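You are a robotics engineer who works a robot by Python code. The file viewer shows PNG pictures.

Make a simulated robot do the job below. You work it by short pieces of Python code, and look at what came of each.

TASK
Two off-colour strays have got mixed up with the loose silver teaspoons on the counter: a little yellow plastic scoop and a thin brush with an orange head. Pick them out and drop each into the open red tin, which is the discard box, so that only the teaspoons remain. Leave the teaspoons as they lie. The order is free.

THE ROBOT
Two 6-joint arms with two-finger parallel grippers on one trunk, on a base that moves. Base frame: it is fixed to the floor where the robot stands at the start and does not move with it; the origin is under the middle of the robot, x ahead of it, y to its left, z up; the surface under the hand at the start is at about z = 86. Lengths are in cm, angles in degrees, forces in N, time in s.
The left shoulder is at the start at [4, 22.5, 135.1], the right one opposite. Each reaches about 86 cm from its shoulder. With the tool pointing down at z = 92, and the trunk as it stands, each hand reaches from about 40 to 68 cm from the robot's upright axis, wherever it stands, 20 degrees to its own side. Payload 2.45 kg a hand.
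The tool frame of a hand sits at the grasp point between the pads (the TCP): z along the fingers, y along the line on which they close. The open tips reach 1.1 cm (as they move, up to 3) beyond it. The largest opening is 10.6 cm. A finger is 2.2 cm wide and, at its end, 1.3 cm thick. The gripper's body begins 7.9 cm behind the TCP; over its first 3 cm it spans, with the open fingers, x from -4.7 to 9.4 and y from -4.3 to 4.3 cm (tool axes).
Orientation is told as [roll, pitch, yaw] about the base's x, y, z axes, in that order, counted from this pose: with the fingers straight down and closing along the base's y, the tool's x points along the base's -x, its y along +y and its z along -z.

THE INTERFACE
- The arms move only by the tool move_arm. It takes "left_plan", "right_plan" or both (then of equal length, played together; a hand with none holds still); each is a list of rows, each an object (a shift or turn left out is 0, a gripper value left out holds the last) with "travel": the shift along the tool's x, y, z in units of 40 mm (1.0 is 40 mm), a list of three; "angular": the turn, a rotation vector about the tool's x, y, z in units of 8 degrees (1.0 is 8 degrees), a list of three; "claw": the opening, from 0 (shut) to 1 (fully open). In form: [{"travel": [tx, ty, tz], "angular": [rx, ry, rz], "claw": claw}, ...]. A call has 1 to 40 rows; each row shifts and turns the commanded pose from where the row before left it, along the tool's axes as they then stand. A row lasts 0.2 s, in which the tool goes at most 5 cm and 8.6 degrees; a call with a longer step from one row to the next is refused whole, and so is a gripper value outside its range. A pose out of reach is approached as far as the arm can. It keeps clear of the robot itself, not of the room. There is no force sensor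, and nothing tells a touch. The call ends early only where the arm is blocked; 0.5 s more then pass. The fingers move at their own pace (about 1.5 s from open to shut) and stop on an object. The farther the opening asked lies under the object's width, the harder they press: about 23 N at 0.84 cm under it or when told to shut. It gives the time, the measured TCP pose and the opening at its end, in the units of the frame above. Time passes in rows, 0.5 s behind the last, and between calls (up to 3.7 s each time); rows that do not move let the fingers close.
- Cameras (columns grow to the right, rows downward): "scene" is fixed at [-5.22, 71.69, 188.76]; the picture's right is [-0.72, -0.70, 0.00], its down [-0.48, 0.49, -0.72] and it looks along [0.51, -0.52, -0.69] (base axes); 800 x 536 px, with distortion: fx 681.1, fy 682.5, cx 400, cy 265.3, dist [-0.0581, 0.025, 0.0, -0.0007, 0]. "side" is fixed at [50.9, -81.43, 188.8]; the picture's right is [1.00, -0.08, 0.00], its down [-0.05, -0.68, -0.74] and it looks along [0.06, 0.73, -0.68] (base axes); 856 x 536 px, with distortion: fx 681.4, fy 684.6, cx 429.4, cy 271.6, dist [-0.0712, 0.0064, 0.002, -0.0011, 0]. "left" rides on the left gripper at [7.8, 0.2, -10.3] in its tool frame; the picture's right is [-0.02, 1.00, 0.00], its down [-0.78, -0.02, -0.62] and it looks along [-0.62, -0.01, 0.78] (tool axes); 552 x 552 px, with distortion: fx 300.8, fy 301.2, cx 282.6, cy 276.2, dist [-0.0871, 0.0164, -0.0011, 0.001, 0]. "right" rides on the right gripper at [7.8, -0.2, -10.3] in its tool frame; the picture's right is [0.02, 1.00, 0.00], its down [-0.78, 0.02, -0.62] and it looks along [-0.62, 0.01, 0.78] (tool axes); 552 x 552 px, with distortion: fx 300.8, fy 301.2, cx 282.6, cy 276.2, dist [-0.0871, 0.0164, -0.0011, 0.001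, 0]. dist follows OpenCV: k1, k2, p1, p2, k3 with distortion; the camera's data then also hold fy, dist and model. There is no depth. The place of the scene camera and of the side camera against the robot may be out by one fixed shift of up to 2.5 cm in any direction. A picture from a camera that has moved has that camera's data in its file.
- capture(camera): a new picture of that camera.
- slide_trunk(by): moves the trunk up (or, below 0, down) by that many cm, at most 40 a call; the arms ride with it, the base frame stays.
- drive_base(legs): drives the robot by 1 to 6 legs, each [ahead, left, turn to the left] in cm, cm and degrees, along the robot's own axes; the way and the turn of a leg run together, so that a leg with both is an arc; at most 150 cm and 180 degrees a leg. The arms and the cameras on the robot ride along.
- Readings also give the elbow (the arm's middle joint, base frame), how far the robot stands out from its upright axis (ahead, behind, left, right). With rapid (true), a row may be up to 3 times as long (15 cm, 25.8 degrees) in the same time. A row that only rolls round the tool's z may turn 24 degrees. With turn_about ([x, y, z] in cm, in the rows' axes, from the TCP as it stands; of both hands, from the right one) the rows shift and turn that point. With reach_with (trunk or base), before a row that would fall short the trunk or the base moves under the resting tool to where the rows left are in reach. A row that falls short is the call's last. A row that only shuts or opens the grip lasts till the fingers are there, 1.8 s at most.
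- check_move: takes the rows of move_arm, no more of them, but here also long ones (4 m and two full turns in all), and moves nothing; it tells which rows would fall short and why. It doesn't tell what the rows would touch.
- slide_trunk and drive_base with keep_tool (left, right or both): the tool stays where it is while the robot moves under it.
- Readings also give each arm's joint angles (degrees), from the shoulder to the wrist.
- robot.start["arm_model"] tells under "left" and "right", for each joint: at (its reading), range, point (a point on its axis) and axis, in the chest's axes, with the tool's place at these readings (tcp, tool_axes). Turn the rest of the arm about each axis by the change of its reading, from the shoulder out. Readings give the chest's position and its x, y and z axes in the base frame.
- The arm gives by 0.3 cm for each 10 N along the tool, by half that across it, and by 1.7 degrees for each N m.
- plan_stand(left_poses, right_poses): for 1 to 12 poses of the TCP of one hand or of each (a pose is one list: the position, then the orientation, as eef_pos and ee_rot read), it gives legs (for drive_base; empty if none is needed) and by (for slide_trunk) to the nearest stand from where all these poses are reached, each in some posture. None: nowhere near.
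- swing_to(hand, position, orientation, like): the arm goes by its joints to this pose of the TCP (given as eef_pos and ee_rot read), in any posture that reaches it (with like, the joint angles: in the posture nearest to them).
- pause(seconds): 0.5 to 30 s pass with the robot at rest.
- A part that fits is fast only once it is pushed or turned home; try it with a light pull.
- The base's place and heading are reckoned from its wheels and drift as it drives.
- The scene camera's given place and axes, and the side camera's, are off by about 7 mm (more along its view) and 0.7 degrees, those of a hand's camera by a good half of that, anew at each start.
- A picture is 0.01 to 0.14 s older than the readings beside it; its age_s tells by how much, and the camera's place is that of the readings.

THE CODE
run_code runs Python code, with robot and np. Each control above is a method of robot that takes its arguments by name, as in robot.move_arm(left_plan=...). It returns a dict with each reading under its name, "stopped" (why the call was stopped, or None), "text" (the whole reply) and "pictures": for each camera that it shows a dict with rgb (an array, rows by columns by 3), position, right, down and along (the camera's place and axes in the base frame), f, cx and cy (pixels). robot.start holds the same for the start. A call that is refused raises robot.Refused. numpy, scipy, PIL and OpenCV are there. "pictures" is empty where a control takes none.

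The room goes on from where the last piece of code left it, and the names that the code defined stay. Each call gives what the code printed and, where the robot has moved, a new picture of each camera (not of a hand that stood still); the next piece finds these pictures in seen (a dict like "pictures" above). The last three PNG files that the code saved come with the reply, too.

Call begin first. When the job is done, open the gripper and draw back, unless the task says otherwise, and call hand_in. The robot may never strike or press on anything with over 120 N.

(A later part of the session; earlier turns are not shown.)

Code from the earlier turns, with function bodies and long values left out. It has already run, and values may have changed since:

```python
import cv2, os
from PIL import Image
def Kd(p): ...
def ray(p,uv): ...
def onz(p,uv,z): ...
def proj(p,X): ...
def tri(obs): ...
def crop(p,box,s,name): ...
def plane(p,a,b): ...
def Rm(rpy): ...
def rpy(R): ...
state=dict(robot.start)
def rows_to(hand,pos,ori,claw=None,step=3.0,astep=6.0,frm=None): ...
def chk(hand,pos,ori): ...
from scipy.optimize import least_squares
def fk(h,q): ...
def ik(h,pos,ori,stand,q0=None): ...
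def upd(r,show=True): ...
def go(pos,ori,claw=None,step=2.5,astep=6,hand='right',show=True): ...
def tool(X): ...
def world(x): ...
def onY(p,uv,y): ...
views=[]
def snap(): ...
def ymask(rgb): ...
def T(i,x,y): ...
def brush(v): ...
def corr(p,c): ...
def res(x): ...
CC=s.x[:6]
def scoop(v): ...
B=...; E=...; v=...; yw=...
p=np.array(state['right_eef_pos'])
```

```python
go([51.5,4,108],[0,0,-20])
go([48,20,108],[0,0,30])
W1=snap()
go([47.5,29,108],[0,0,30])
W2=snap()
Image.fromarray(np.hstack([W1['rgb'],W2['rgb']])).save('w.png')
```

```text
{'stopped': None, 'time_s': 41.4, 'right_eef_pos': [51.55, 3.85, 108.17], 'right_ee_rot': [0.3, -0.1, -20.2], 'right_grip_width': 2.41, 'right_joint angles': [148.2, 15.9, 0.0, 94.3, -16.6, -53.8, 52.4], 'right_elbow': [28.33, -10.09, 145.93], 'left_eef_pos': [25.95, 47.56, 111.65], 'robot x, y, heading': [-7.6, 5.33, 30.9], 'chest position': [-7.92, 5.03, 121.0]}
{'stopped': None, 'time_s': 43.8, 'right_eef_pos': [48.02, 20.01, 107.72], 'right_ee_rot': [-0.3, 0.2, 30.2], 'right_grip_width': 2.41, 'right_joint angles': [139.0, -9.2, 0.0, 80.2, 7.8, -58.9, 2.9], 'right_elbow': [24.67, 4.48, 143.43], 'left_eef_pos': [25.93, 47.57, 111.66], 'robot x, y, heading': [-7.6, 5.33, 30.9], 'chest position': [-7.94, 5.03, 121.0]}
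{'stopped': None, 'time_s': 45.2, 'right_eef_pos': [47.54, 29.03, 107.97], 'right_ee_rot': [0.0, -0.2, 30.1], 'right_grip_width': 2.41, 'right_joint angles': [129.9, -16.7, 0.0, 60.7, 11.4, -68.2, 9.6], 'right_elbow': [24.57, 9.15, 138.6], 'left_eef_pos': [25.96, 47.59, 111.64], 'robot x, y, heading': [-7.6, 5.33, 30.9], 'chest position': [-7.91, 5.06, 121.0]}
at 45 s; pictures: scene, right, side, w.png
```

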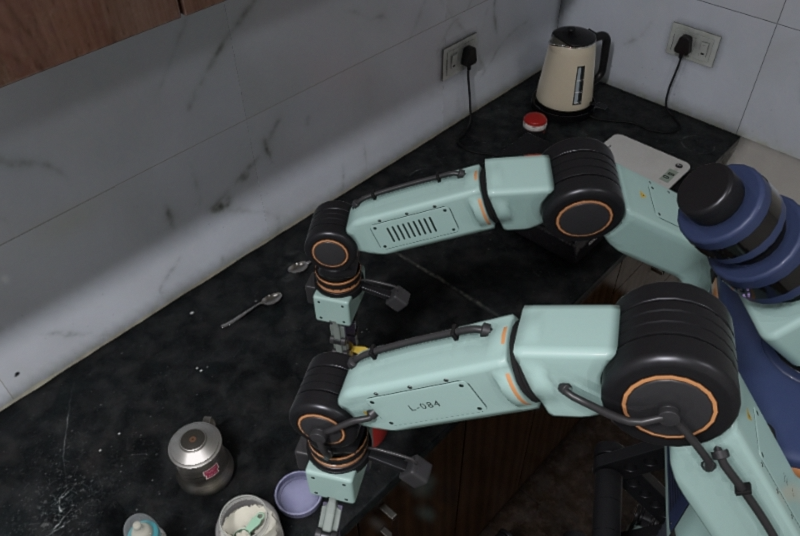

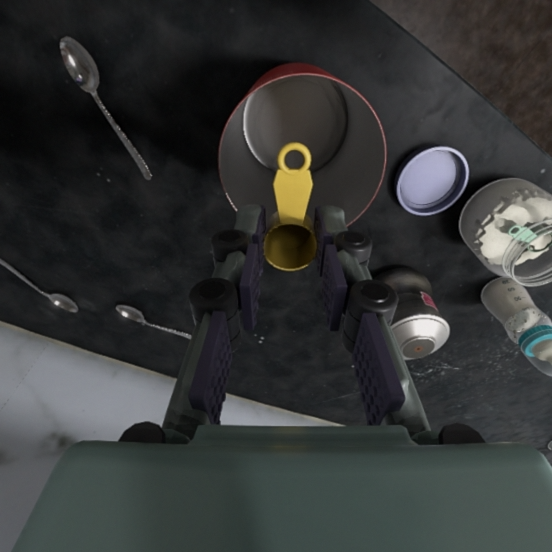

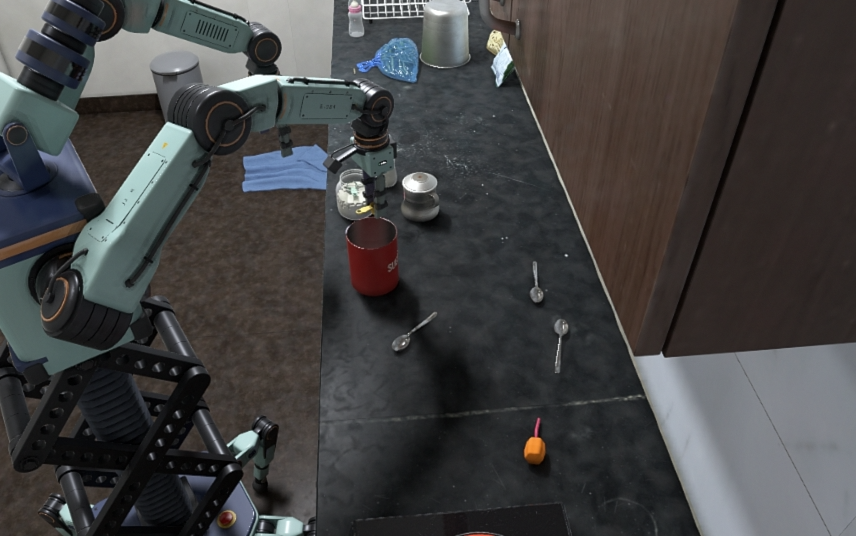

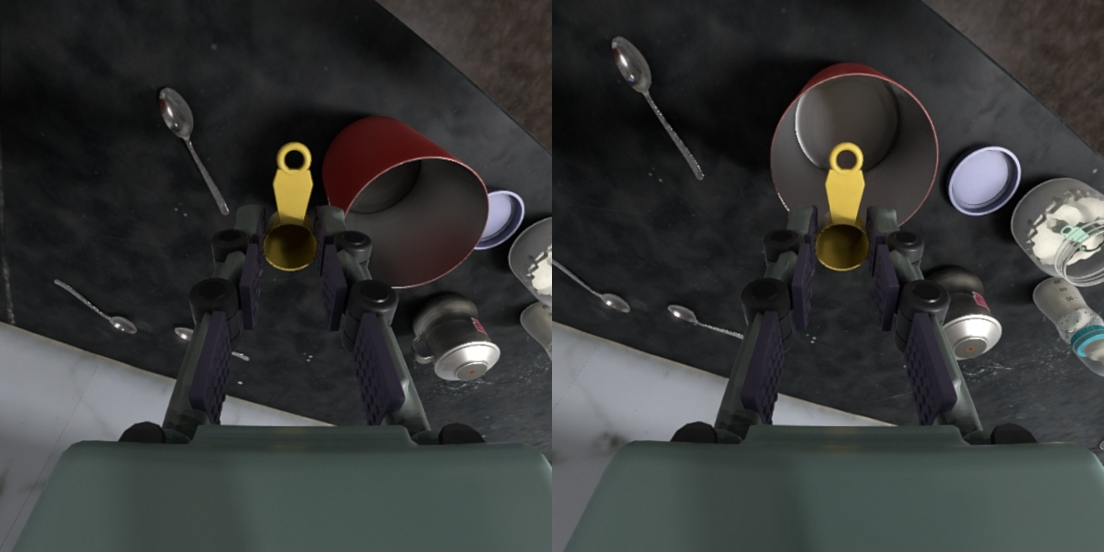

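```python
rim1=[(347,210),(360,190),(385,169),(415,159),(440,157),(465,165),(483,184),(489,207),(484,232),(465,259),(435,279),(400,287)]
rim2=[(236,209),(222,180),(219,155),(226,122),(245,96),(270,79),(298,73),(330,77),(360,94),(380,122),(386,155),(380,186),(362,213)]
def fitrim(obs,z0=98.6):
    def f(x):
        return np.concatenate([[np.linalg.norm(onz(corr(v,CC),uv,x[2])[:2]-x[:2])-x[3] for uv in pts] for v,pts in obs])
    s=least_squares(f,[47,29,z0,5.3]);return s.x,np.abs(s.fun).max()
TIN,e=fitrim([(W1,rim1),(W2,rim2)]);print(TIN,e)
```

```text
[46.19 29.24 99.51  5.22] 0.06443151436914896
at 45 s; pictures: none, as the robot has not moved
```

```python
go([47.25,29.85,104],[0,0,30],step=1.5)
go([47.25,29.85,100.3],[0,0,30],step=1.0)
A1=snap()
upd(robot.move_arm(right_plan=[{'claw':0.36},{},{},{}]))
A2=snap()
go([47.25,29.85,109],[0,0,30],step=1.5)
A3=snap()
Image.fromarray(np.hstack([A1['rgb'],A2['rgb'],A3['rgb']])).save('w.png')
```

```text
{'stopped': None, 'time_s': 46.3, 'right_eef_pos': [47.15, 29.86, 104.15], 'right_ee_rot': [0.0, -0.2, 30.1], 'right_grip_width': 2.41, 'right_joint angles': [126.3, -17.8, 0.0, 61.3, 11.5, -63.9, 10.3], 'right_elbow': [24.97, 10.01, 136.62], 'left_eef_pos': [25.96, 47.61, 111.64], 'robot x, y, heading': [-7.6, 5.33, 30.9], 'chest position': [-7.91, 5.07, 121.0]}
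{'stopped': None, 'time_s': 47.6, 'right_eef_pos': [47.35, 29.71, 100.21], 'right_ee_rot': [-0.2, 0.4, 29.5], 'right_grip_width': 2.41, 'right_joint angles': [122.1, -17.7, 0.0, 60.9, 10.6, -60.8, 11.2], 'right_elbow': [25.94, 10.43, 134.67], 'left_eef_pos': [25.99, 47.6, 111.63], 'robot x, y, heading': [-7.6, 5.33, 30.9], 'chest position': [-7.88, 5.06, 121.0]}
{'stopped': None, 'time_s': 48.7, 'right_eef_pos': [47.41, 29.86, 100.3], 'right_ee_rot': [-0.1, 0.4, 29.5], 'right_grip_width': 3.86, 'right_joint angles': [122.1, -17.6, 0.0, 60.7, 10.6, -61.0, 11.2], 'right_elbow': [25.94, 10.43, 134.67], 'left_eef_pos': [25.96, 47.59, 111.65], 'robot x, y, heading': [-7.6, 5.33, 31.0], 'chest position': [-7.91, 5.05, 121.0]}
{'stopped': None, 'time_s': 50.4, 'right_eef_pos': [46.92, 29.66, 109.17], 'right_ee_rot': [0.0, -0.1, 30.1], 'right_grip_width': 3.86, 'right_joint angles': [130.1, -17.4, 0.0, 58.9, 11.8, -70.2, 10.3], 'right_elbow': [24.11, 9.17, 138.67], 'left_eef_pos': [25.94, 47.58, 111.65], 'robot x, y, heading': [-7.6, 5.33, 31.0], 'chest position': [-7.92, 5.04, 121.0]}
at 50 s; pictures: scene, right, side, w.png
```

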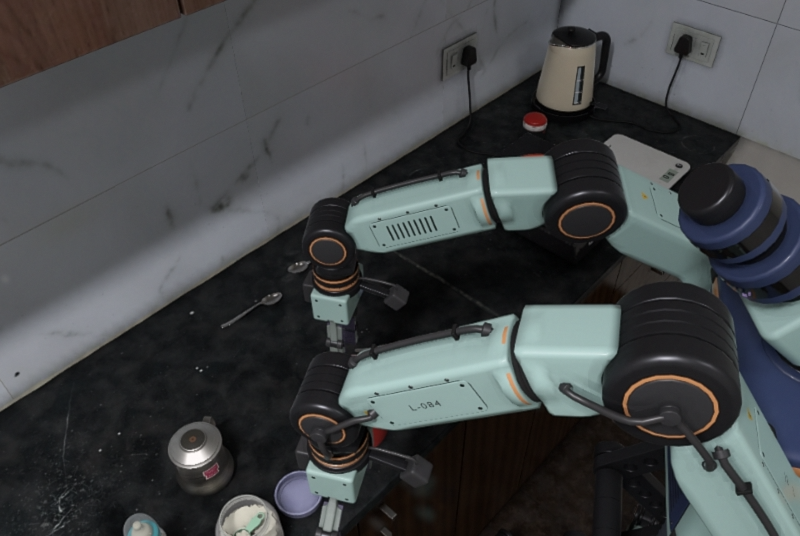

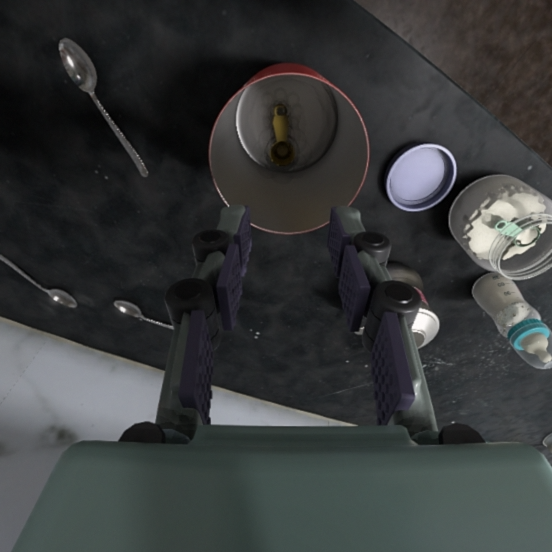

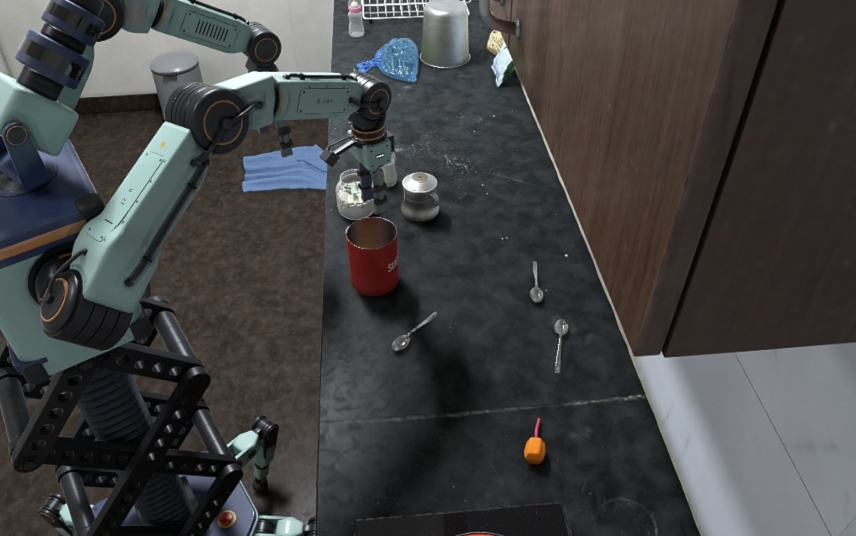

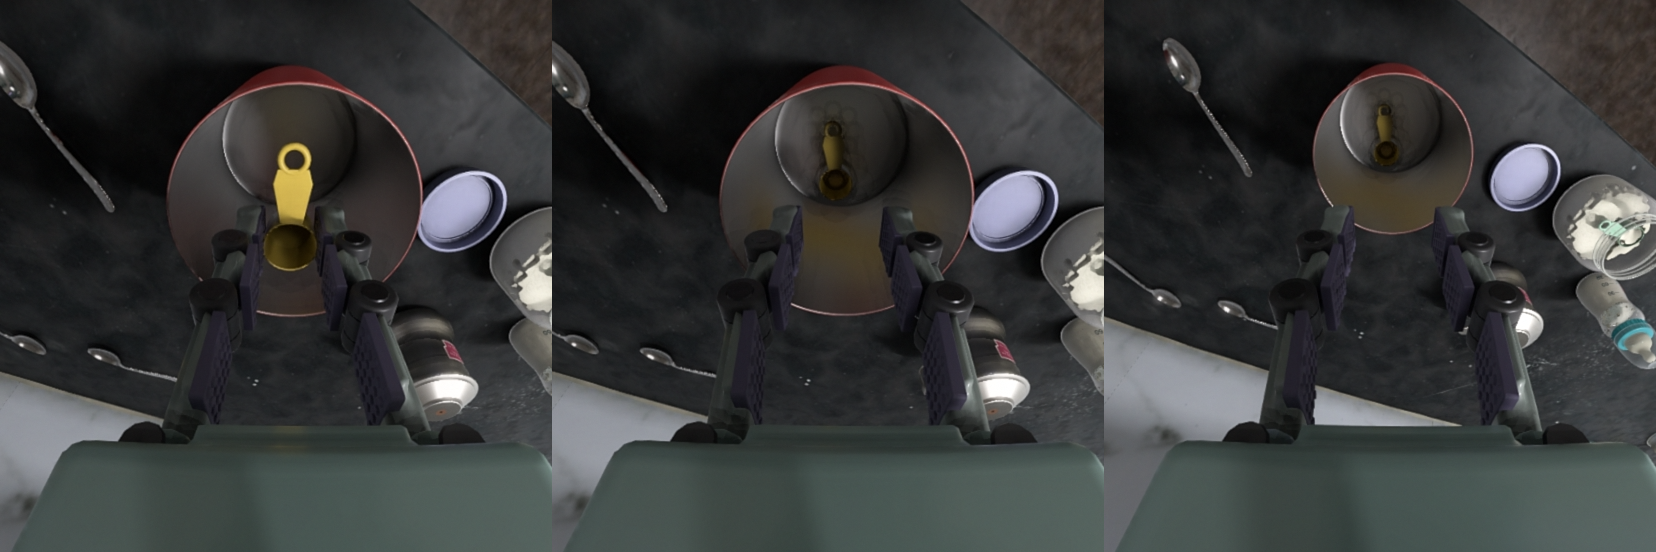

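```python
go([50,4,110],[0,0,30],claw=0.65)
for stand in [(-7.6,-9,58,119),(-7.6,-10,55,119),(-7.6,-9,55,117),(-7.6,-11,60,119)]:
    print(stand)
    for p in [[74.2,-17.5,89.3,0,0,77],[74.2,-17.5,97,0,0,77],[70,-12,104,0,0,77],[60,5,108,0,0,60],[46,29,108,0,0,55],[46,29,101,0,0,55],[46,29,104,0,30,55],[46,29,104,0,45,55]]:
        q,e,el=ik('right',p[:3],p[3:],stand);print('  ',p,q.round(0),round(e,2),el.round(0))
```

```text
{'stopped': None, 'time_s': 53.2, 'right_eef_pos': [50.32, 4.01, 109.76], 'right_ee_rot': [0.3, -0.3, 30.1], 'right_grip_width': 6.84, 'right_joint angles': [151.3, 15.3, 0.0, 96.3, -16.0, -54.9, 2.6], 'right_elbow': [26.54, -10.17, 146.88], 'left_eef_pos': [25.93, 47.62, 111.64], 'robot x, y, heading': [-7.6, 5.33, 31.0], 'chest position': [-7.96, 5.13, 121.02]}
(-7.6, -9, 58, 119)
   [74.2, -17.5, 89.3, 0, 0, 77] [122.  66.   0.  47. -33. -62. -64.] 0.0 [ 46. -22. 124.]
   [74.2, -17.5, 97, 0, 0, 77] [141.  69.   0.  50. -49. -73. -58.] 0.0 [ 44. -25. 126.]
   [70, -12, 104, 0, 0, 77] [161.  68.   0.  66. -63. -81. -42.] 0.0 [ 43. -28. 129.]
   [60, 5, 108, 0, 0, 60] [152.  42.   0.  81. -40. -69.  -9.] 0.0 [ 40. -17. 139.]
   [46, 29, 108, 0, 0, 55] [132.   3.   0.  63.  -2. -69.   1.] 0.0 [ 29.   4. 138.]
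   [46, 29, 101, 0, 0, 55] [126.   3.   0.  66.  -2. -60.   1.] 0.0 [ 30.   5. 136.]
   [46, 29, 104, 0, 30, 55] [  99.    3.    0.   11.   -0. -115.    0.] 2.88 [ 32.   9. 121.]
   [46, 29, 104, 0, 45, 55] [ 104.    3.    0.   25.   -1. -115.    0.] 7.42 [ 32.   9. 124.]
(-7.6, -10, 55, 119)
   [74.2, -17.5, 89.3, 0, 0, 77] [115.  58.   0.  44. -24. -62. -66.] 0.0 [ 45. -22. 123.]
   [74.2, -17.5, 97, 0, 0, 77] [130.  60.   0.  47. -36. -70. -61.] 0.0 [ 44. -24. 127.]
   [70, -12, 104, 0, 0, 77] [148.  58.   0.  63. -49. -75. -46.] 0.0 [ 42. -26. 132.]
   [60, 5, 108, 0, 0, 60] [146.  35.   0.  76. -31. -67. -13.] 0.0 [ 38. -16. 139.]
   [46, 29, 108, 0, 0, 55] [127.  -1.   0.  54.   1. -73.   1.] 0.0 [ 29.   3. 136.]
   [46, 29, 101, 0, 0, 55] [122.  -1.   0.  58.   1. -64.   1.] 0.0 [ 29.   5. 134.]
   [46, 29, 104, 0, 30, 55] [  99.   -1.    0.   11.    1. -114.    1.] 4.57 [ 31.   7. 121.]
   [46, 29, 104, 0, 45, 55] [ 103.   -1.    0.   22.    1. -115.    1.] 8.99 [ 31.   7. 123.]
(-7.6, -9, 55, 117)
   [74.2, -17.5, 89.3, 0, 0, 77] [120.  60.   0.  45. -29. -64. -65.] 0.0 [ 45. -22. 122.]
   [74.2, -17.5, 97, 0, 0, 77] [134.  61.   0.  47. -40. -73. -61.] 0.0 [ 44. -24. 126.]
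   [70, -12, 104, 0, 0, 77] [152.  59.   0.  62. -51. -78. -46.] 0.0 [ 42. -26. 130.]
   [60, 5, 108, 0, 0, 60] [149.  35.   0.  76. -32. -70. -13.] 0.0 [ 38. -16. 138.]
   [46, 29, 108, 0, 0, 55] [130.  -0.   0.  56.   0. -74.   0.] 0.0 [ 28.   3. 136.]
   [46, 29, 101, 0, 0, 55] [126.  -0.   0.  61.   0. -65.   0.] 0.0 [ 29.   5. 134.]
   [46, 29, 104, 0, 30, 55] [ 102.   -0.    0.   12.    0. -115.    0.] 4.02 [ 32.   8. 121.]
   [46, 29, 104, 0, 45, 55] [ 106.   -0.    0.   26.    0. -115.    0.] 8.6 [ 31.   8. 123.]
(-7.6, -11, 60, 119)
   [74.2, -17.5, 89.3, 0, 0, 77] [125.  68.   0.  48. -37. -62. -61.] 0.0 [ 46. -24. 124.]
   [74.2, -17.5, 97, 0, 0, 77] [144.  71.   0.  51. -53. -73. -55.] 0.0 [ 45. -27. 126.]
   [70, -12, 104, 0, 0, 77] [163.  70.   0.  66. -65. -82. -40.] 0.0 [ 43. -29. 129.]
   [60, 5, 108, 0, 0, 60] [152.  43.   0.  80. -40. -70.  -7.] 0.0 [ 40. -18. 139.]
   [46, 29, 108, 0, 0, 55] [130.   4.   0.  59.  -3. -70.   3.] 0.0 [ 29.   3. 137.]
   [46, 29, 101, 0, 0, 55] [125.   5.   0.  63.  -3. -62.   3.] 0.0 [ 30.   4. 135.]
   [46, 29, 104, 0, 30, 55] [  99.    4.    0.   11.   -0. -115.    1.] 3.62 [ 32.   8. 121.]
   [46, 29, 104, 0, 45, 55] [ 103.    4.    0.   24.   -0. -115.    1.] 8.11 [ 32.   8. 124.]
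at 53 s; pictures: scene, right, side
```

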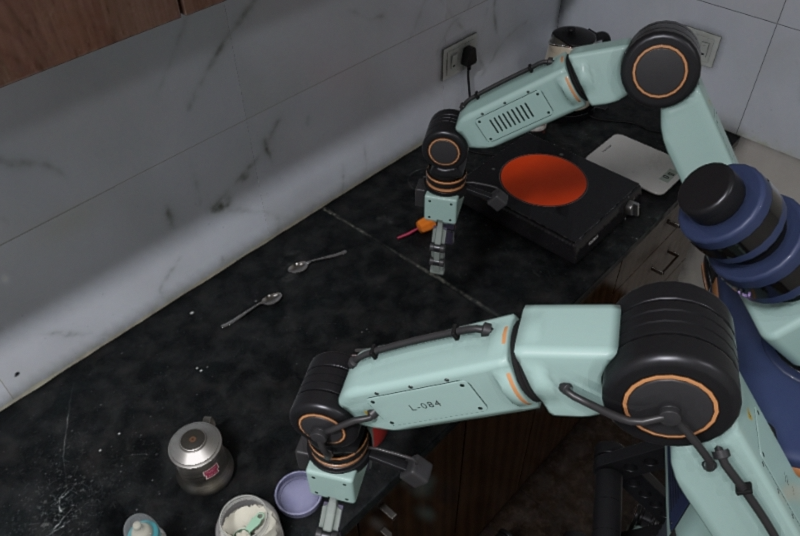

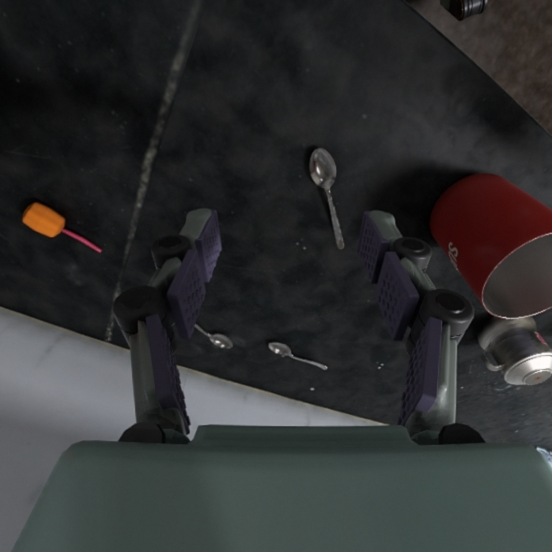

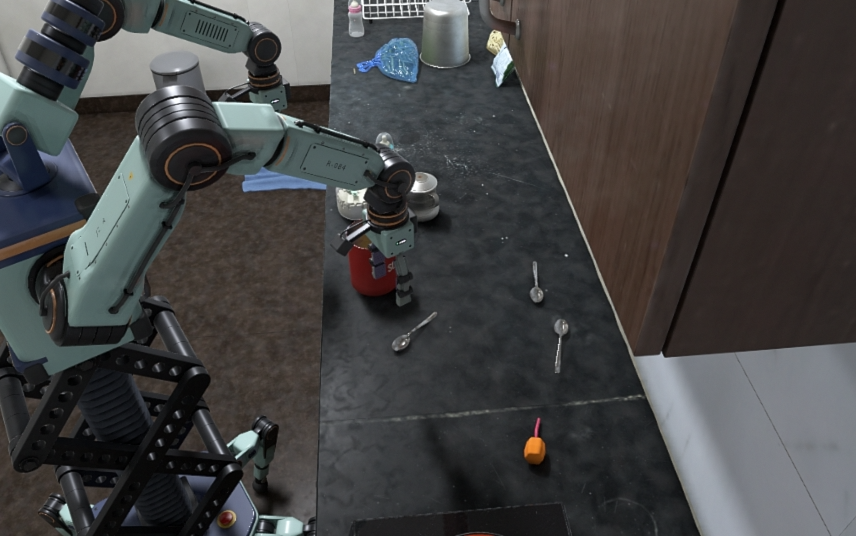

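```python
x,y,h=state['robot x, y, heading'];d=np.array([-7.8-x,-9-y]);c,s_=np.cos(np.radians(h)),np.sin(np.radians(h))
leg=[float(c*d[0]+s_*d[1]),float(-s_*d[0]+c*d[1]),0];print(leg)
r=upd(robot.drive_base(legs=[leg,[0,0,58-h]]));print(r['stands out'])
```

```text
[-7.5519290736014995, -12.18019980407926, 0]
{'stopped': None, 'time_s': 59.0, 'right_eef_pos': [43.88, 16.23, 109.84], 'right_ee_rot': [0.2, -0.3, 57.5], 'right_grip_width': 6.84, 'right_joint angles': [151.3, 15.2, 0.0, 96.3, -16.0, -55.0, 2.7], 'right_elbow': [29.81, -7.16, 147.09], 'left_eef_pos': [2.22, 43.68, 111.62], 'robot x, y, heading': [-8.21, -9.21, 58.4], 'chest position': [-8.35, -9.53, 120.94]}
[55.4, 34.5, 39.0, 38.7]
at 59 s; pictures: scene, right, left, side
```

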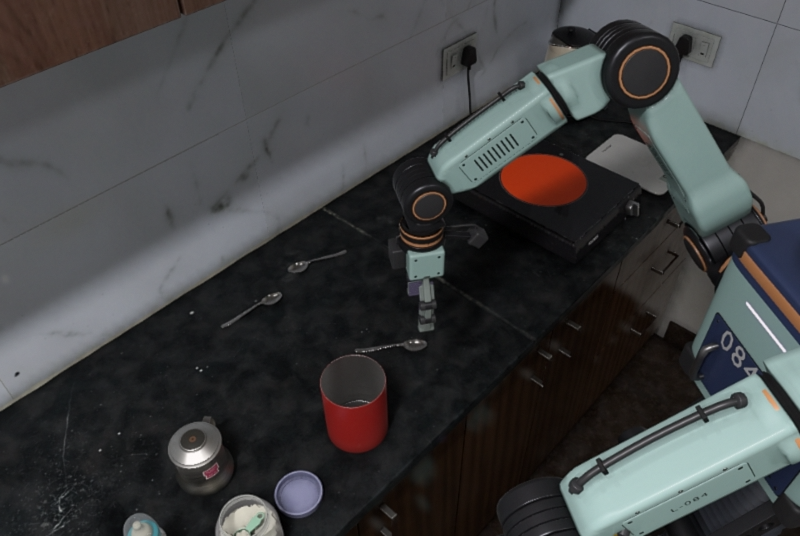

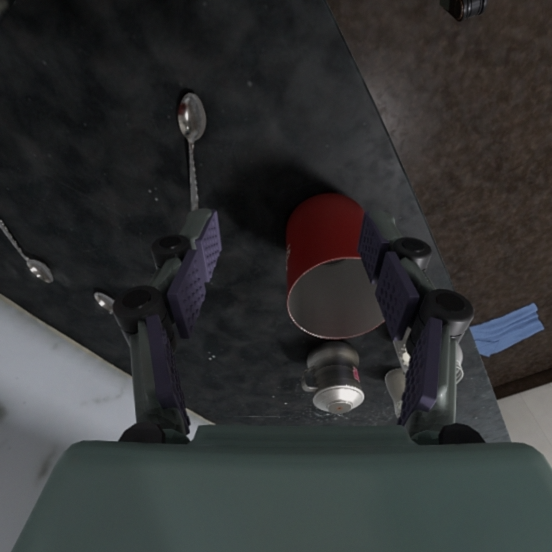

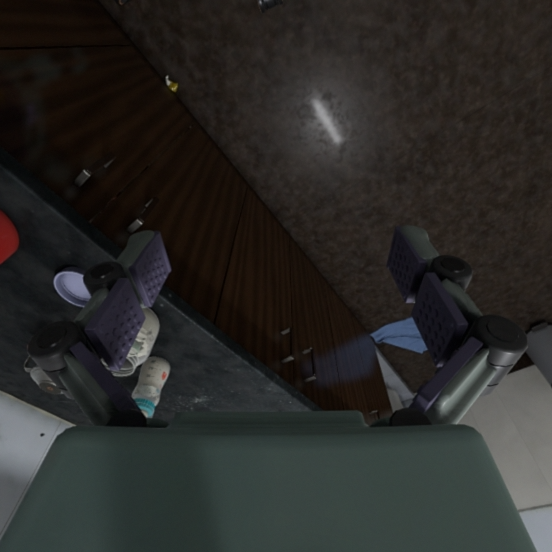

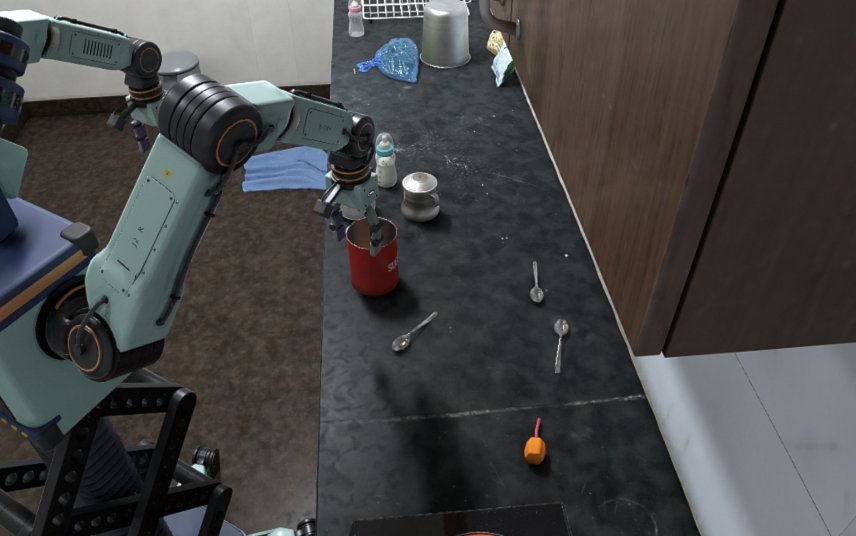

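```python
go([60,3,108],[0,0,65],step=3)
go([70,-12,102],[0,0,77],step=2.5)
upd(robot.pause(seconds=0.5),False);B1=snap()
go([74.2,-17.5,96.5],[0,0,77],step=2)
upd(robot.pause(seconds=0.5),False);B2=snap()
Image.fromarray(np.hstack([B1['rgb'],B2['rgb']])).save('w.png')
print(brush(B1)[:2],brush(B2)[:2])
```

```text
{'stopped': None, 'time_s': 60.9, 'right_eef_pos': [59.86, 2.9, 108.03], 'right_ee_rot': [0.1, -0.2, 65.0], 'right_grip_width': 6.84, 'right_joint angles': [153.3, 47.3, 0.0, 82.8, -44.8, -68.2, -12.4], 'right_elbow': [40.27, -19.88, 139.37], 'left_eef_pos': [2.42, 43.74, 111.61], 'robot x, y, heading': [-8.21, -9.21, 58.4], 'chest position': [-8.14, -9.55, 120.99]}
{'stopped': None, 'time_s': 63.0, 'right_eef_pos': [70.26, -11.97, 101.91], 'right_ee_rot': [0.0, 0.1, 77.0], 'right_grip_width': 6.84, 'right_joint angles': [151.7, 67.3, 0.0, 63.3, -57.6, -74.5, -44.2], 'right_elbow': [43.32, -26.43, 130.5], 'left_eef_pos': [2.39, 43.68, 111.54], 'robot x, y, heading': [-8.21, -9.21, 58.4], 'chest position': [-8.16, -9.46, 121.03]}
{'stopped': None, 'time_s': 65.0, 'right_eef_pos': [74.07, -17.5, 96.45], 'right_ee_rot': [0.0, 0.1, 76.9], 'right_grip_width': 6.84, 'right_joint angles': [132.7, 67.1, 0.0, 47.2, -42.1, -69.1, -60.7], 'right_elbow': [44.76, -23.96, 127.22], 'left_eef_pos': [2.42, 43.69, 111.71], 'robot x, y, heading': [-8.21, -9.21, 58.4], 'chest position': [-8.16, -9.42, 121.01]}
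(array([225.54, 106.82]), array([231.6, 197.7])) (array([292.59, 197.31]), array([284.57, 276.86]))
at 65 s; pictures: scene, right, side, w.png
```

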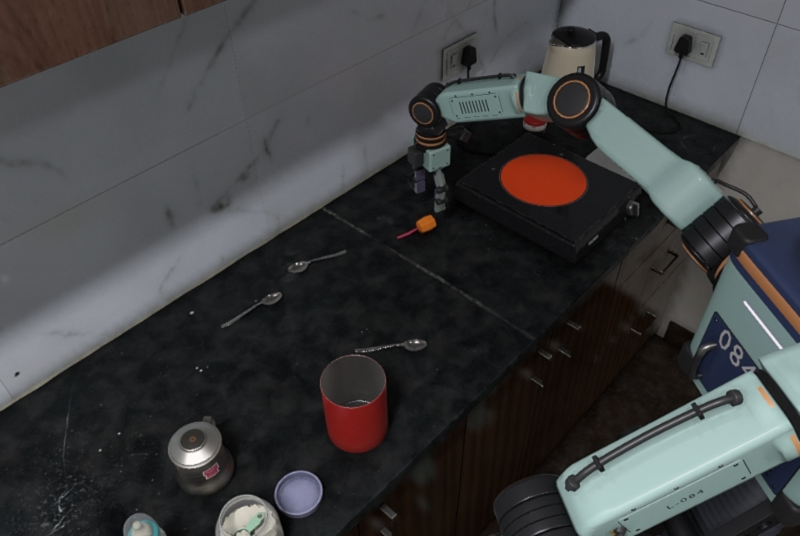

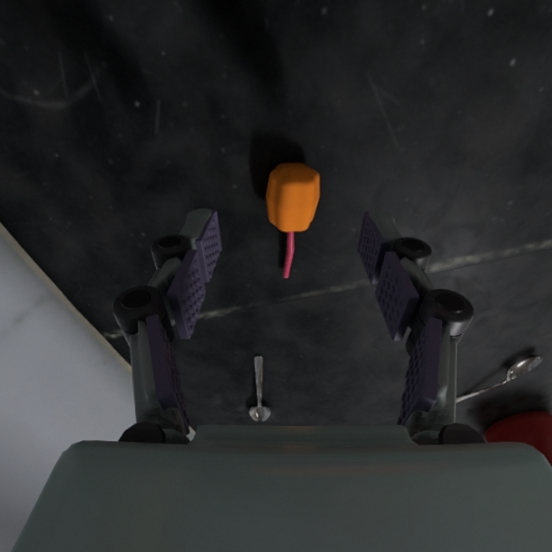

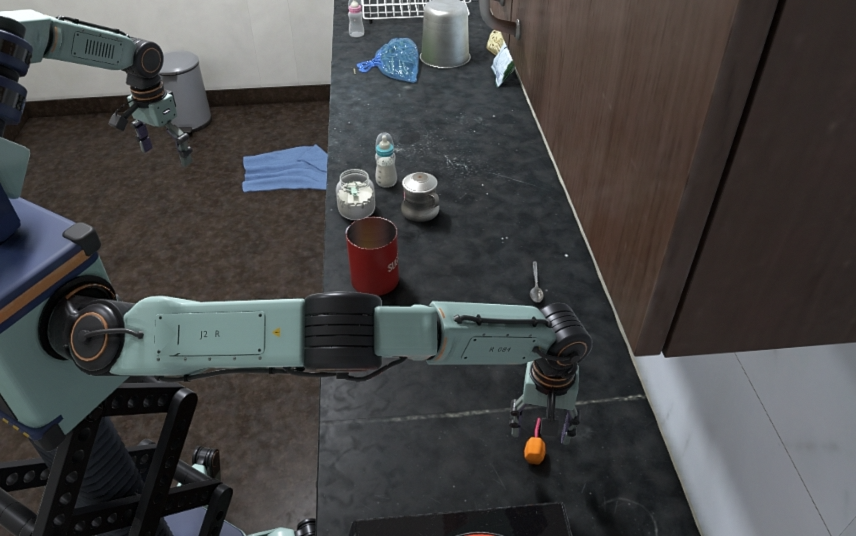

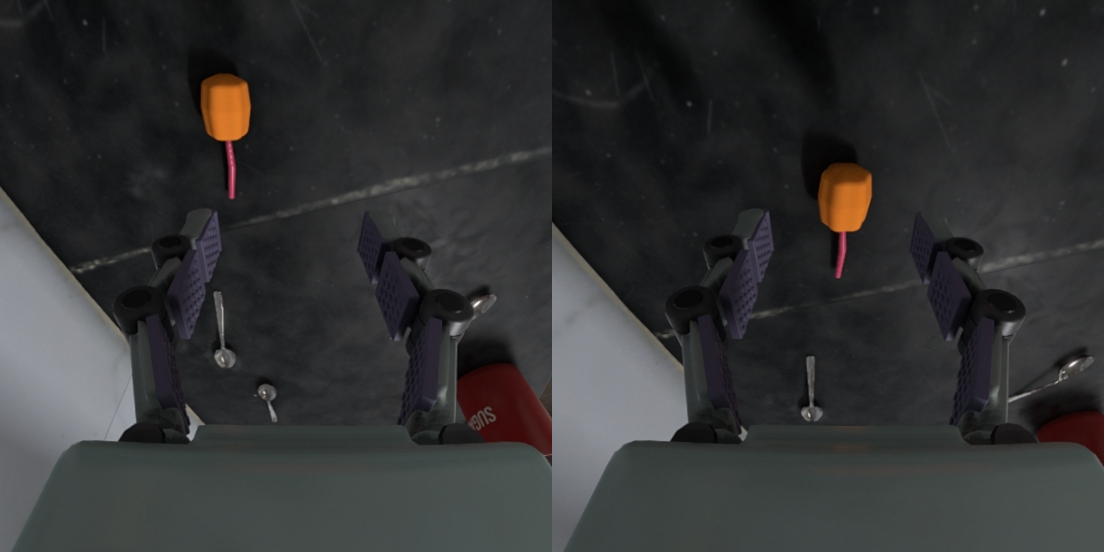

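```python
c1,c2=corr(B1,CC),corr(B2,CC)
H,e=tri([(c1,brush(B1)[0]),(c2,brush(B2)[0])]);Tp,e2=tri([(c1,brush(B1)[1]),(c2,brush(B2)[1])]);print(H,e,Tp,e2)
print(onz(c2,brush(B2)[0],87.6),onz(c1,brush(B1)[0],87.6),'width',np.linalg.norm(onz(c2,(266,195),87.6)-onz(c2,(320,193),87.6)),'ends',onz(c1,(224,74),87.6),onz(c1,(228,140),87.6))
H=onz(c2,brush(B2)[0],87.6)
go([H[0],H[1],92.5],[0,0,76],claw=0.58,step=1.3)
upd(robot.pause(seconds=0.5),False);B3=snap();print(onz(corr(B3,CC),brush(B3)[0],87.6))
```

```text
[ 74.13 -16.44  87.25] [0.01, 0.01] [76.24 -8.9  86.11] [0.05, 0.05]
[ 74.12 -16.59  87.6 ] [ 74.05 -16.48  87.6 ] width 3.613190627894741 ends [ 73.5  -18.54  87.6 ] [ 74.59 -14.18  87.6 ]
{'stopped': None, 'time_s': 66.8, 'right_eef_pos': [74.09, -16.78, 92.55], 'right_ee_rot': [0.1, 0.3, 76.5], 'right_grip_width': 6.11, 'right_joint angles': [122.3, 64.5, 0.0, 45.5, -32.7, -63.9, -62.9], 'right_elbow': [45.03, -21.88, 125.94], 'left_eef_pos': [2.43, 43.79, 111.69], 'robot x, y, heading': [-8.21, -9.21, 58.4], 'chest position': [-8.05, -9.51, 121.05]}
[ 73.98 -16.51  87.6 ]
at 67 s; pictures: scene, right, side
```

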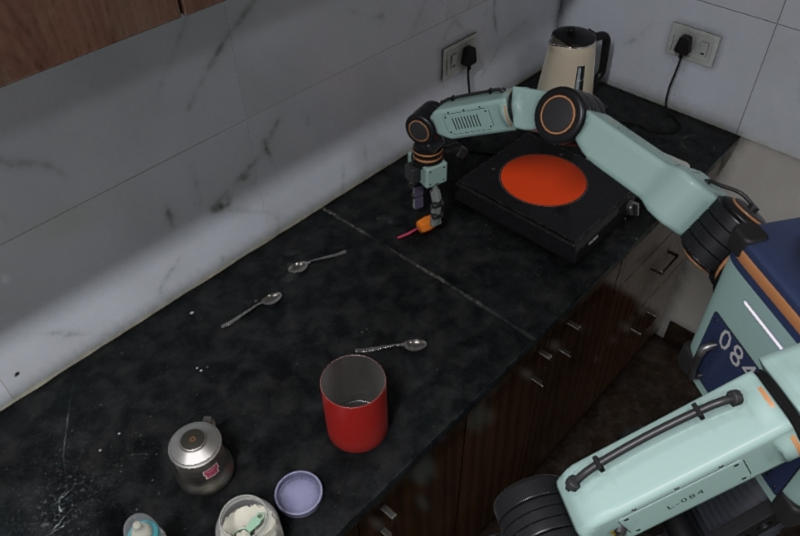

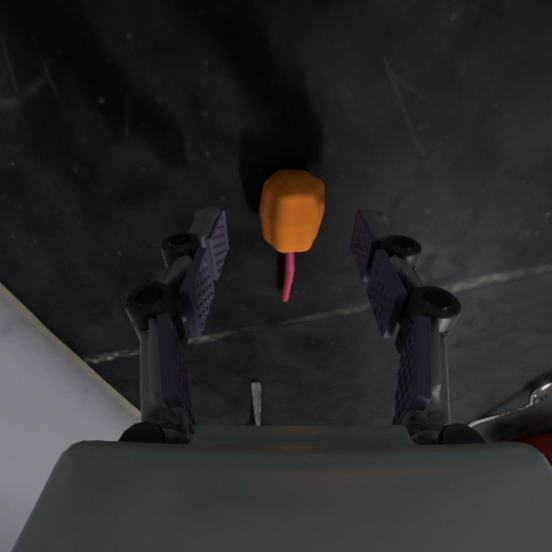

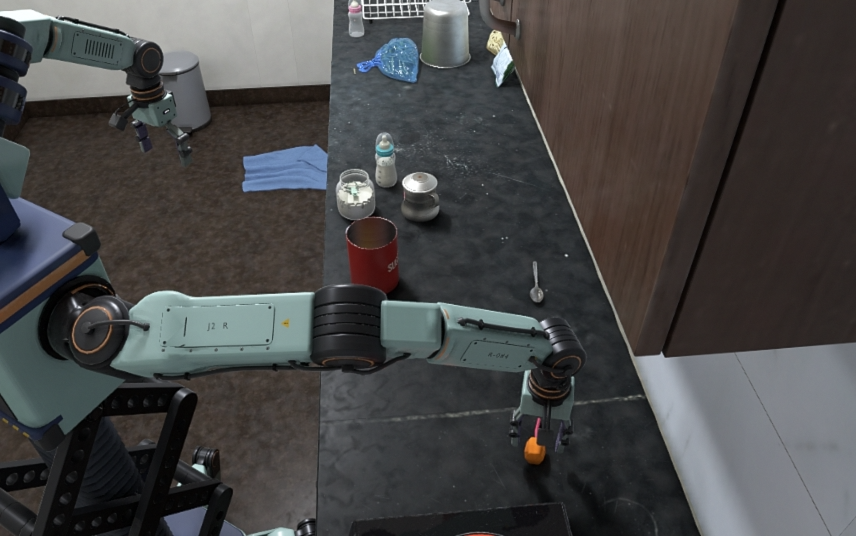

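```python
go([74.1,-16.45,89.25],[0,0,76],step=0.8)
B4=snap();H4=onz(corr(B4,CC),brush(B4)[0],87.5);print(H4,tool(H4))
if np.linalg.norm(tool(H4)[:2])<0.8:
    upd(robot.move_arm(right_plan=[{'claw':0.42},{'claw':0.26},{},{}]))
    B5=snap()
    p=state['right_eef_pos'];go([p[0]-0.3,p[1],96],state['right_ee_rot'],step=1.3)
    B6=snap();Image.fromarray(np.hstack([B4['rgb'],B5['rgb'],B6['rgb']])).save('w.png')
```

```text
{'stopped': None, 'time_s': 68.6, 'right_eef_pos': [74.17, -16.42, 89.34], 'right_ee_rot': [-0.1, -0.1, 75.9], 'right_grip_width': 6.15, 'right_joint angles': [113.2, 62.3, 0.0, 43.0, -23.6, -60.3, -65.8], 'right_elbow': [45.61, -20.3, 124.1], 'left_eef_pos': [2.45, 43.81, 111.67], 'robot x, y, heading': [-8.21, -9.21, 58.4], 'chest position': [-8.03, -9.48, 121.05]}
[ 74.   -16.52  87.5 ] [0.14 0.14 1.84]
{'stopped': None, 'time_s': 70.4, 'right_eef_pos': [74.15, -16.41, 89.34], 'right_ee_rot': [-0.1, 0.0, 75.5], 'right_grip_width': 3.32, 'right_joint angles': [112.8, 62.2, 0.0, 42.7, -23.2, -60.4, -65.5], 'right_elbow': [45.33, -20.0, 123.94], 'left_eef_pos': [2.4, 43.78, 111.69], 'robot x, y, heading': [-8.21, -9.21, 58.4], 'chest position': [-8.08, -9.52, 121.05]}
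{'stopped': None, 'time_s': 72.2, 'right_eef_pos': [73.81, -16.32, 95.93], 'right_ee_rot': [-0.1, 0.0, 75.4], 'right_grip_width': 3.32, 'right_joint angles': [132.2, 66.2, 0.0, 49.1, -41.8, -67.5, -57.6], 'right_elbow': [44.62, -23.68, 127.88], 'left_eef_pos': [2.42, 43.78, 111.69], 'robot x, y, heading': [-8.21, -9.21, 58.4], 'chest position': [-8.06, -9.52, 121.05]}
at 72 s; pictures: scene, right, side, w.png
```

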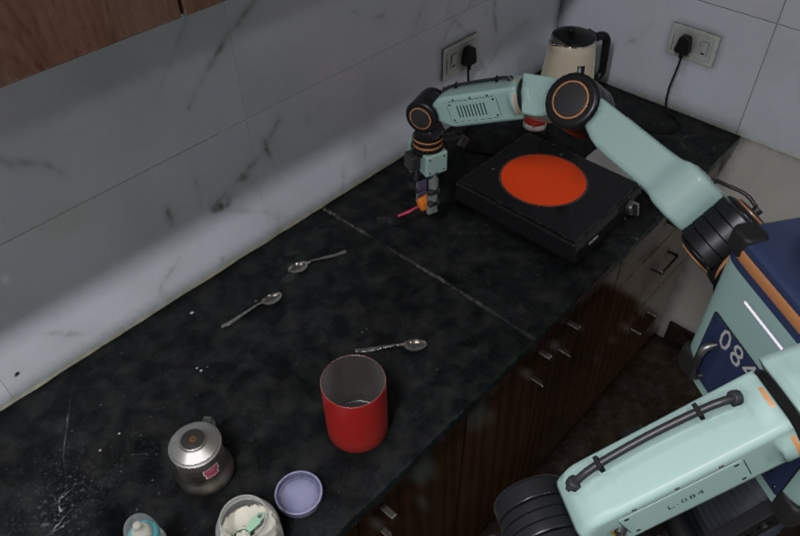

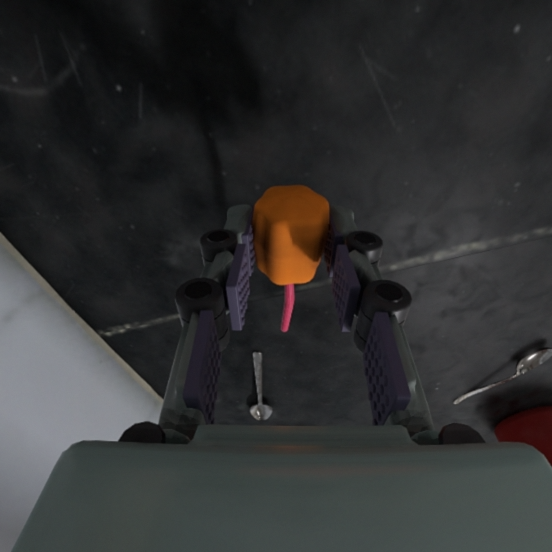

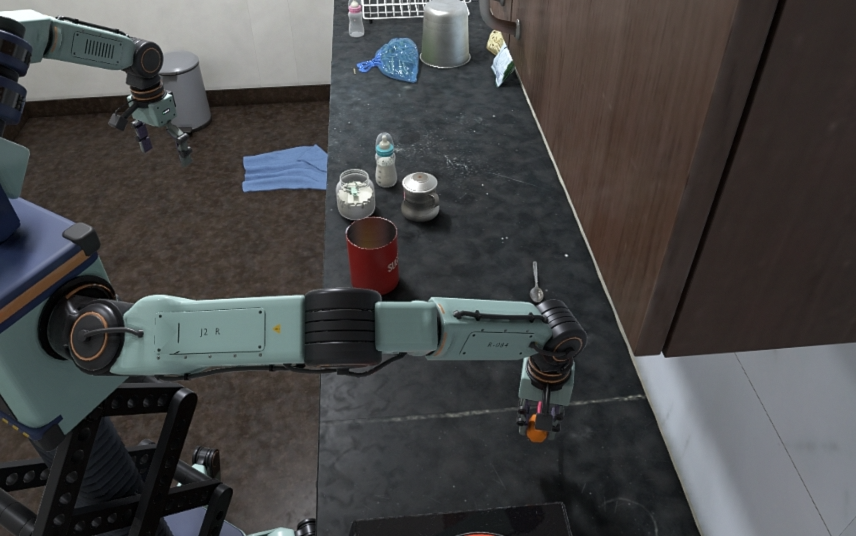

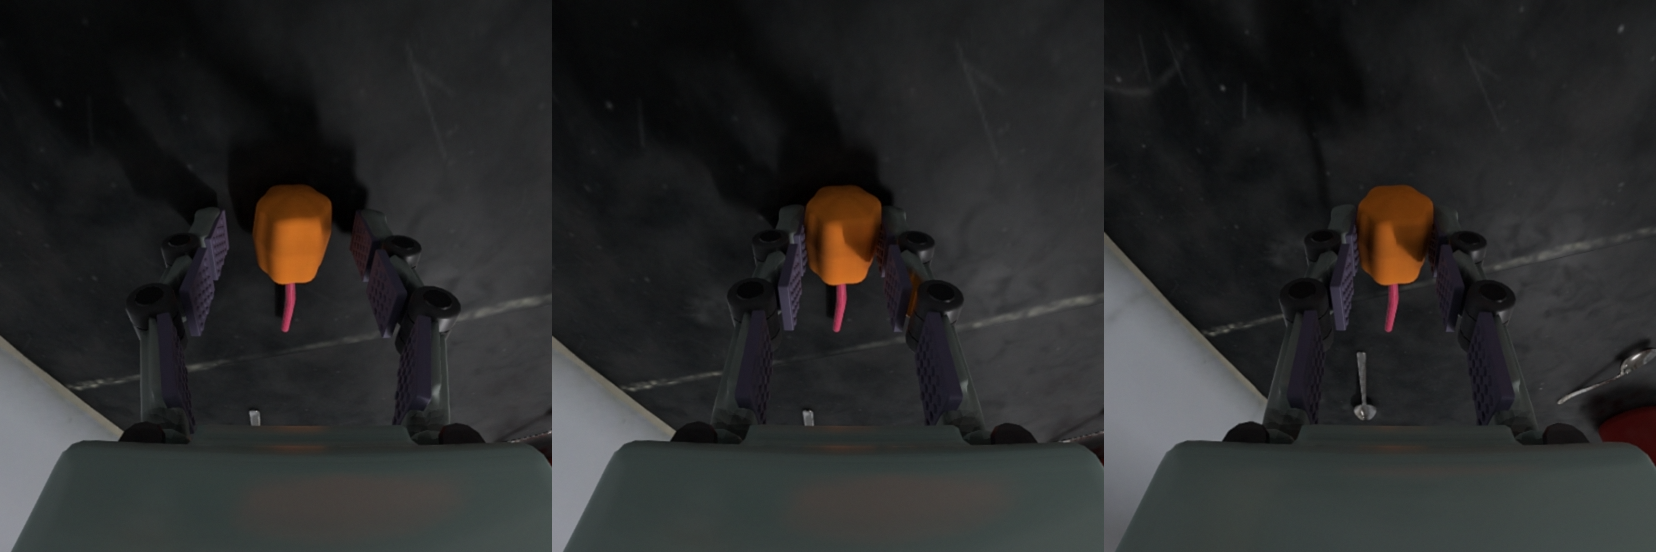

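```python
go([69,-10,103],[0,0,70])
go([58,6,109],[0,0,50])
go([49,21,110],[0,0,30])
upd(robot.pause(seconds=0.5),False);W3=snap()
go([48.5,31.5,110],[0,0,30])
upd(robot.pause(seconds=0.5),False);W4=snap()
Image.fromarray(np.hstack([W3['rgb'],W4['rgb']])).save('w.png')
stand=(-8.1,-9.5,58.4,121)
for ph in (-40,-60,-80):
  for t in (25,50):
    for z in (103,112):
        q,e,el=ik('right',[46,29,z],[0,t,ph],stand,q0=[130,3,0,65,-2,-60,110]);print(ph,t,z,q.round(0),round(e,2),el.round(0))
```

```text
{'stopped': None, 'time_s': 73.7, 'right_eef_pos': [68.99, -10.1, 103.01], 'right_ee_rot': [-0.3, -0.2, 70.1], 'right_grip_width': 3.32, 'right_joint angles': [155.6, 67.0, 0.0, 68.2, -60.2, -75.1, -32.5], 'right_elbow': [42.77, -27.15, 131.52], 'left_eef_pos': [2.41, 43.79, 111.68], 'robot x, y, heading': [-8.21, -9.21, 58.4], 'chest position': [-8.07, -9.51, 121.05]}
{'stopped': None, 'time_s': 76.0, 'right_eef_pos': [57.99, 5.86, 109.02], 'right_ee_rot': [0.0, 0.2, 50.0], 'right_grip_width': 3.32, 'right_joint angles': [151.6, 41.0, 0.0, 83.4, -38.8, -66.9, 3.6], 'right_elbow': [38.79, -16.8, 140.78], 'left_eef_pos': [2.41, 43.76, 111.7], 'robot x, y, heading': [-8.21, -9.22, 58.4], 'chest position': [-8.07, -9.54, 121.05]}
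{'stopped': None, 'time_s': 78.1, 'right_eef_pos': [48.86, 21.09, 109.85], 'right_ee_rot': [0.3, 0.4, 30.2], 'right_grip_width': 3.32, 'right_joint angles': [139.8, 13.4, 0.0, 76.6, -11.1, -63.1, 24.5], 'right_elbow': [31.44, -2.86, 143.04], 'left_eef_pos': [2.43, 43.75, 111.7], 'robot x, y, heading': [-8.21, -9.22, 58.4], 'chest position': [-8.05, -9.56, 121.05]}
{'stopped': None, 'time_s': 80.9, 'right_eef_pos': [48.59, 31.66, 110.09], 'right_ee_rot': [0.0, -0.2, 30.1], 'right_grip_width': 3.32, 'right_joint angles': [120.9, 4.0, 0.0, 42.2, -2.1, -78.5, 25.1], 'right_elbow': [30.48, 5.95, 134.97], 'left_eef_pos': [2.45, 43.67, 111.67], 'robot x, y, heading': [-8.21, -9.21, 58.4], 'chest position': [-8.17, -9.48, 120.95]}
-40 25 103 [125.  15.   0.  65.  19. -62.  77.] 0.0 [ 35.   1. 136.]
-40 25 112 [132.  14.   0.  61.  16. -71.  82.] 0.0 [ 33.  -0. 140.]
-40 50 103 [118.  23.   0.  60.  41. -72.  60.] 0.0 [ 39.  -1. 132.]
-40 50 112 [127.  23.   0.  60.  37. -77.  68.] 0.0 [ 37.  -3. 137.]
-60 25 103 [130.  16.   0.  76.  19. -48.  93.] 0.0 [ 34.  -0. 139.]
-60 25 112 [138.  15.   0.  73.  15. -57. 100.] 0.0 [ 32.  -3. 142.]
-60 50 103 [128.  26.   0.  81.  47. -49.  63.] 0.0 [ 38.  -4. 137.]
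-60 50 112 [138.  26.   0.  81.  39. -53.  75.] 0.0 [ 37.  -7. 141.]
-80 25 103 [135.  14.   0.  85.  17. -34. 113.] 0.0 [ 33.  -1. 141.]
-80 25 112 [143.  14.   0.  82.  12. -45. 121.] 0.0 [ 31.  -4. 144.]
-80 50 103 [135.  27.   0.  96.  67. -28.  56.] 0.0 [ 37.  -6. 140.]
-80 50 112 [147.  27.   0.  96.  47. -29.  80.] 0.0 [ 35. -10. 144.]
at 81 s; pictures: scene, right, side, w.png
```

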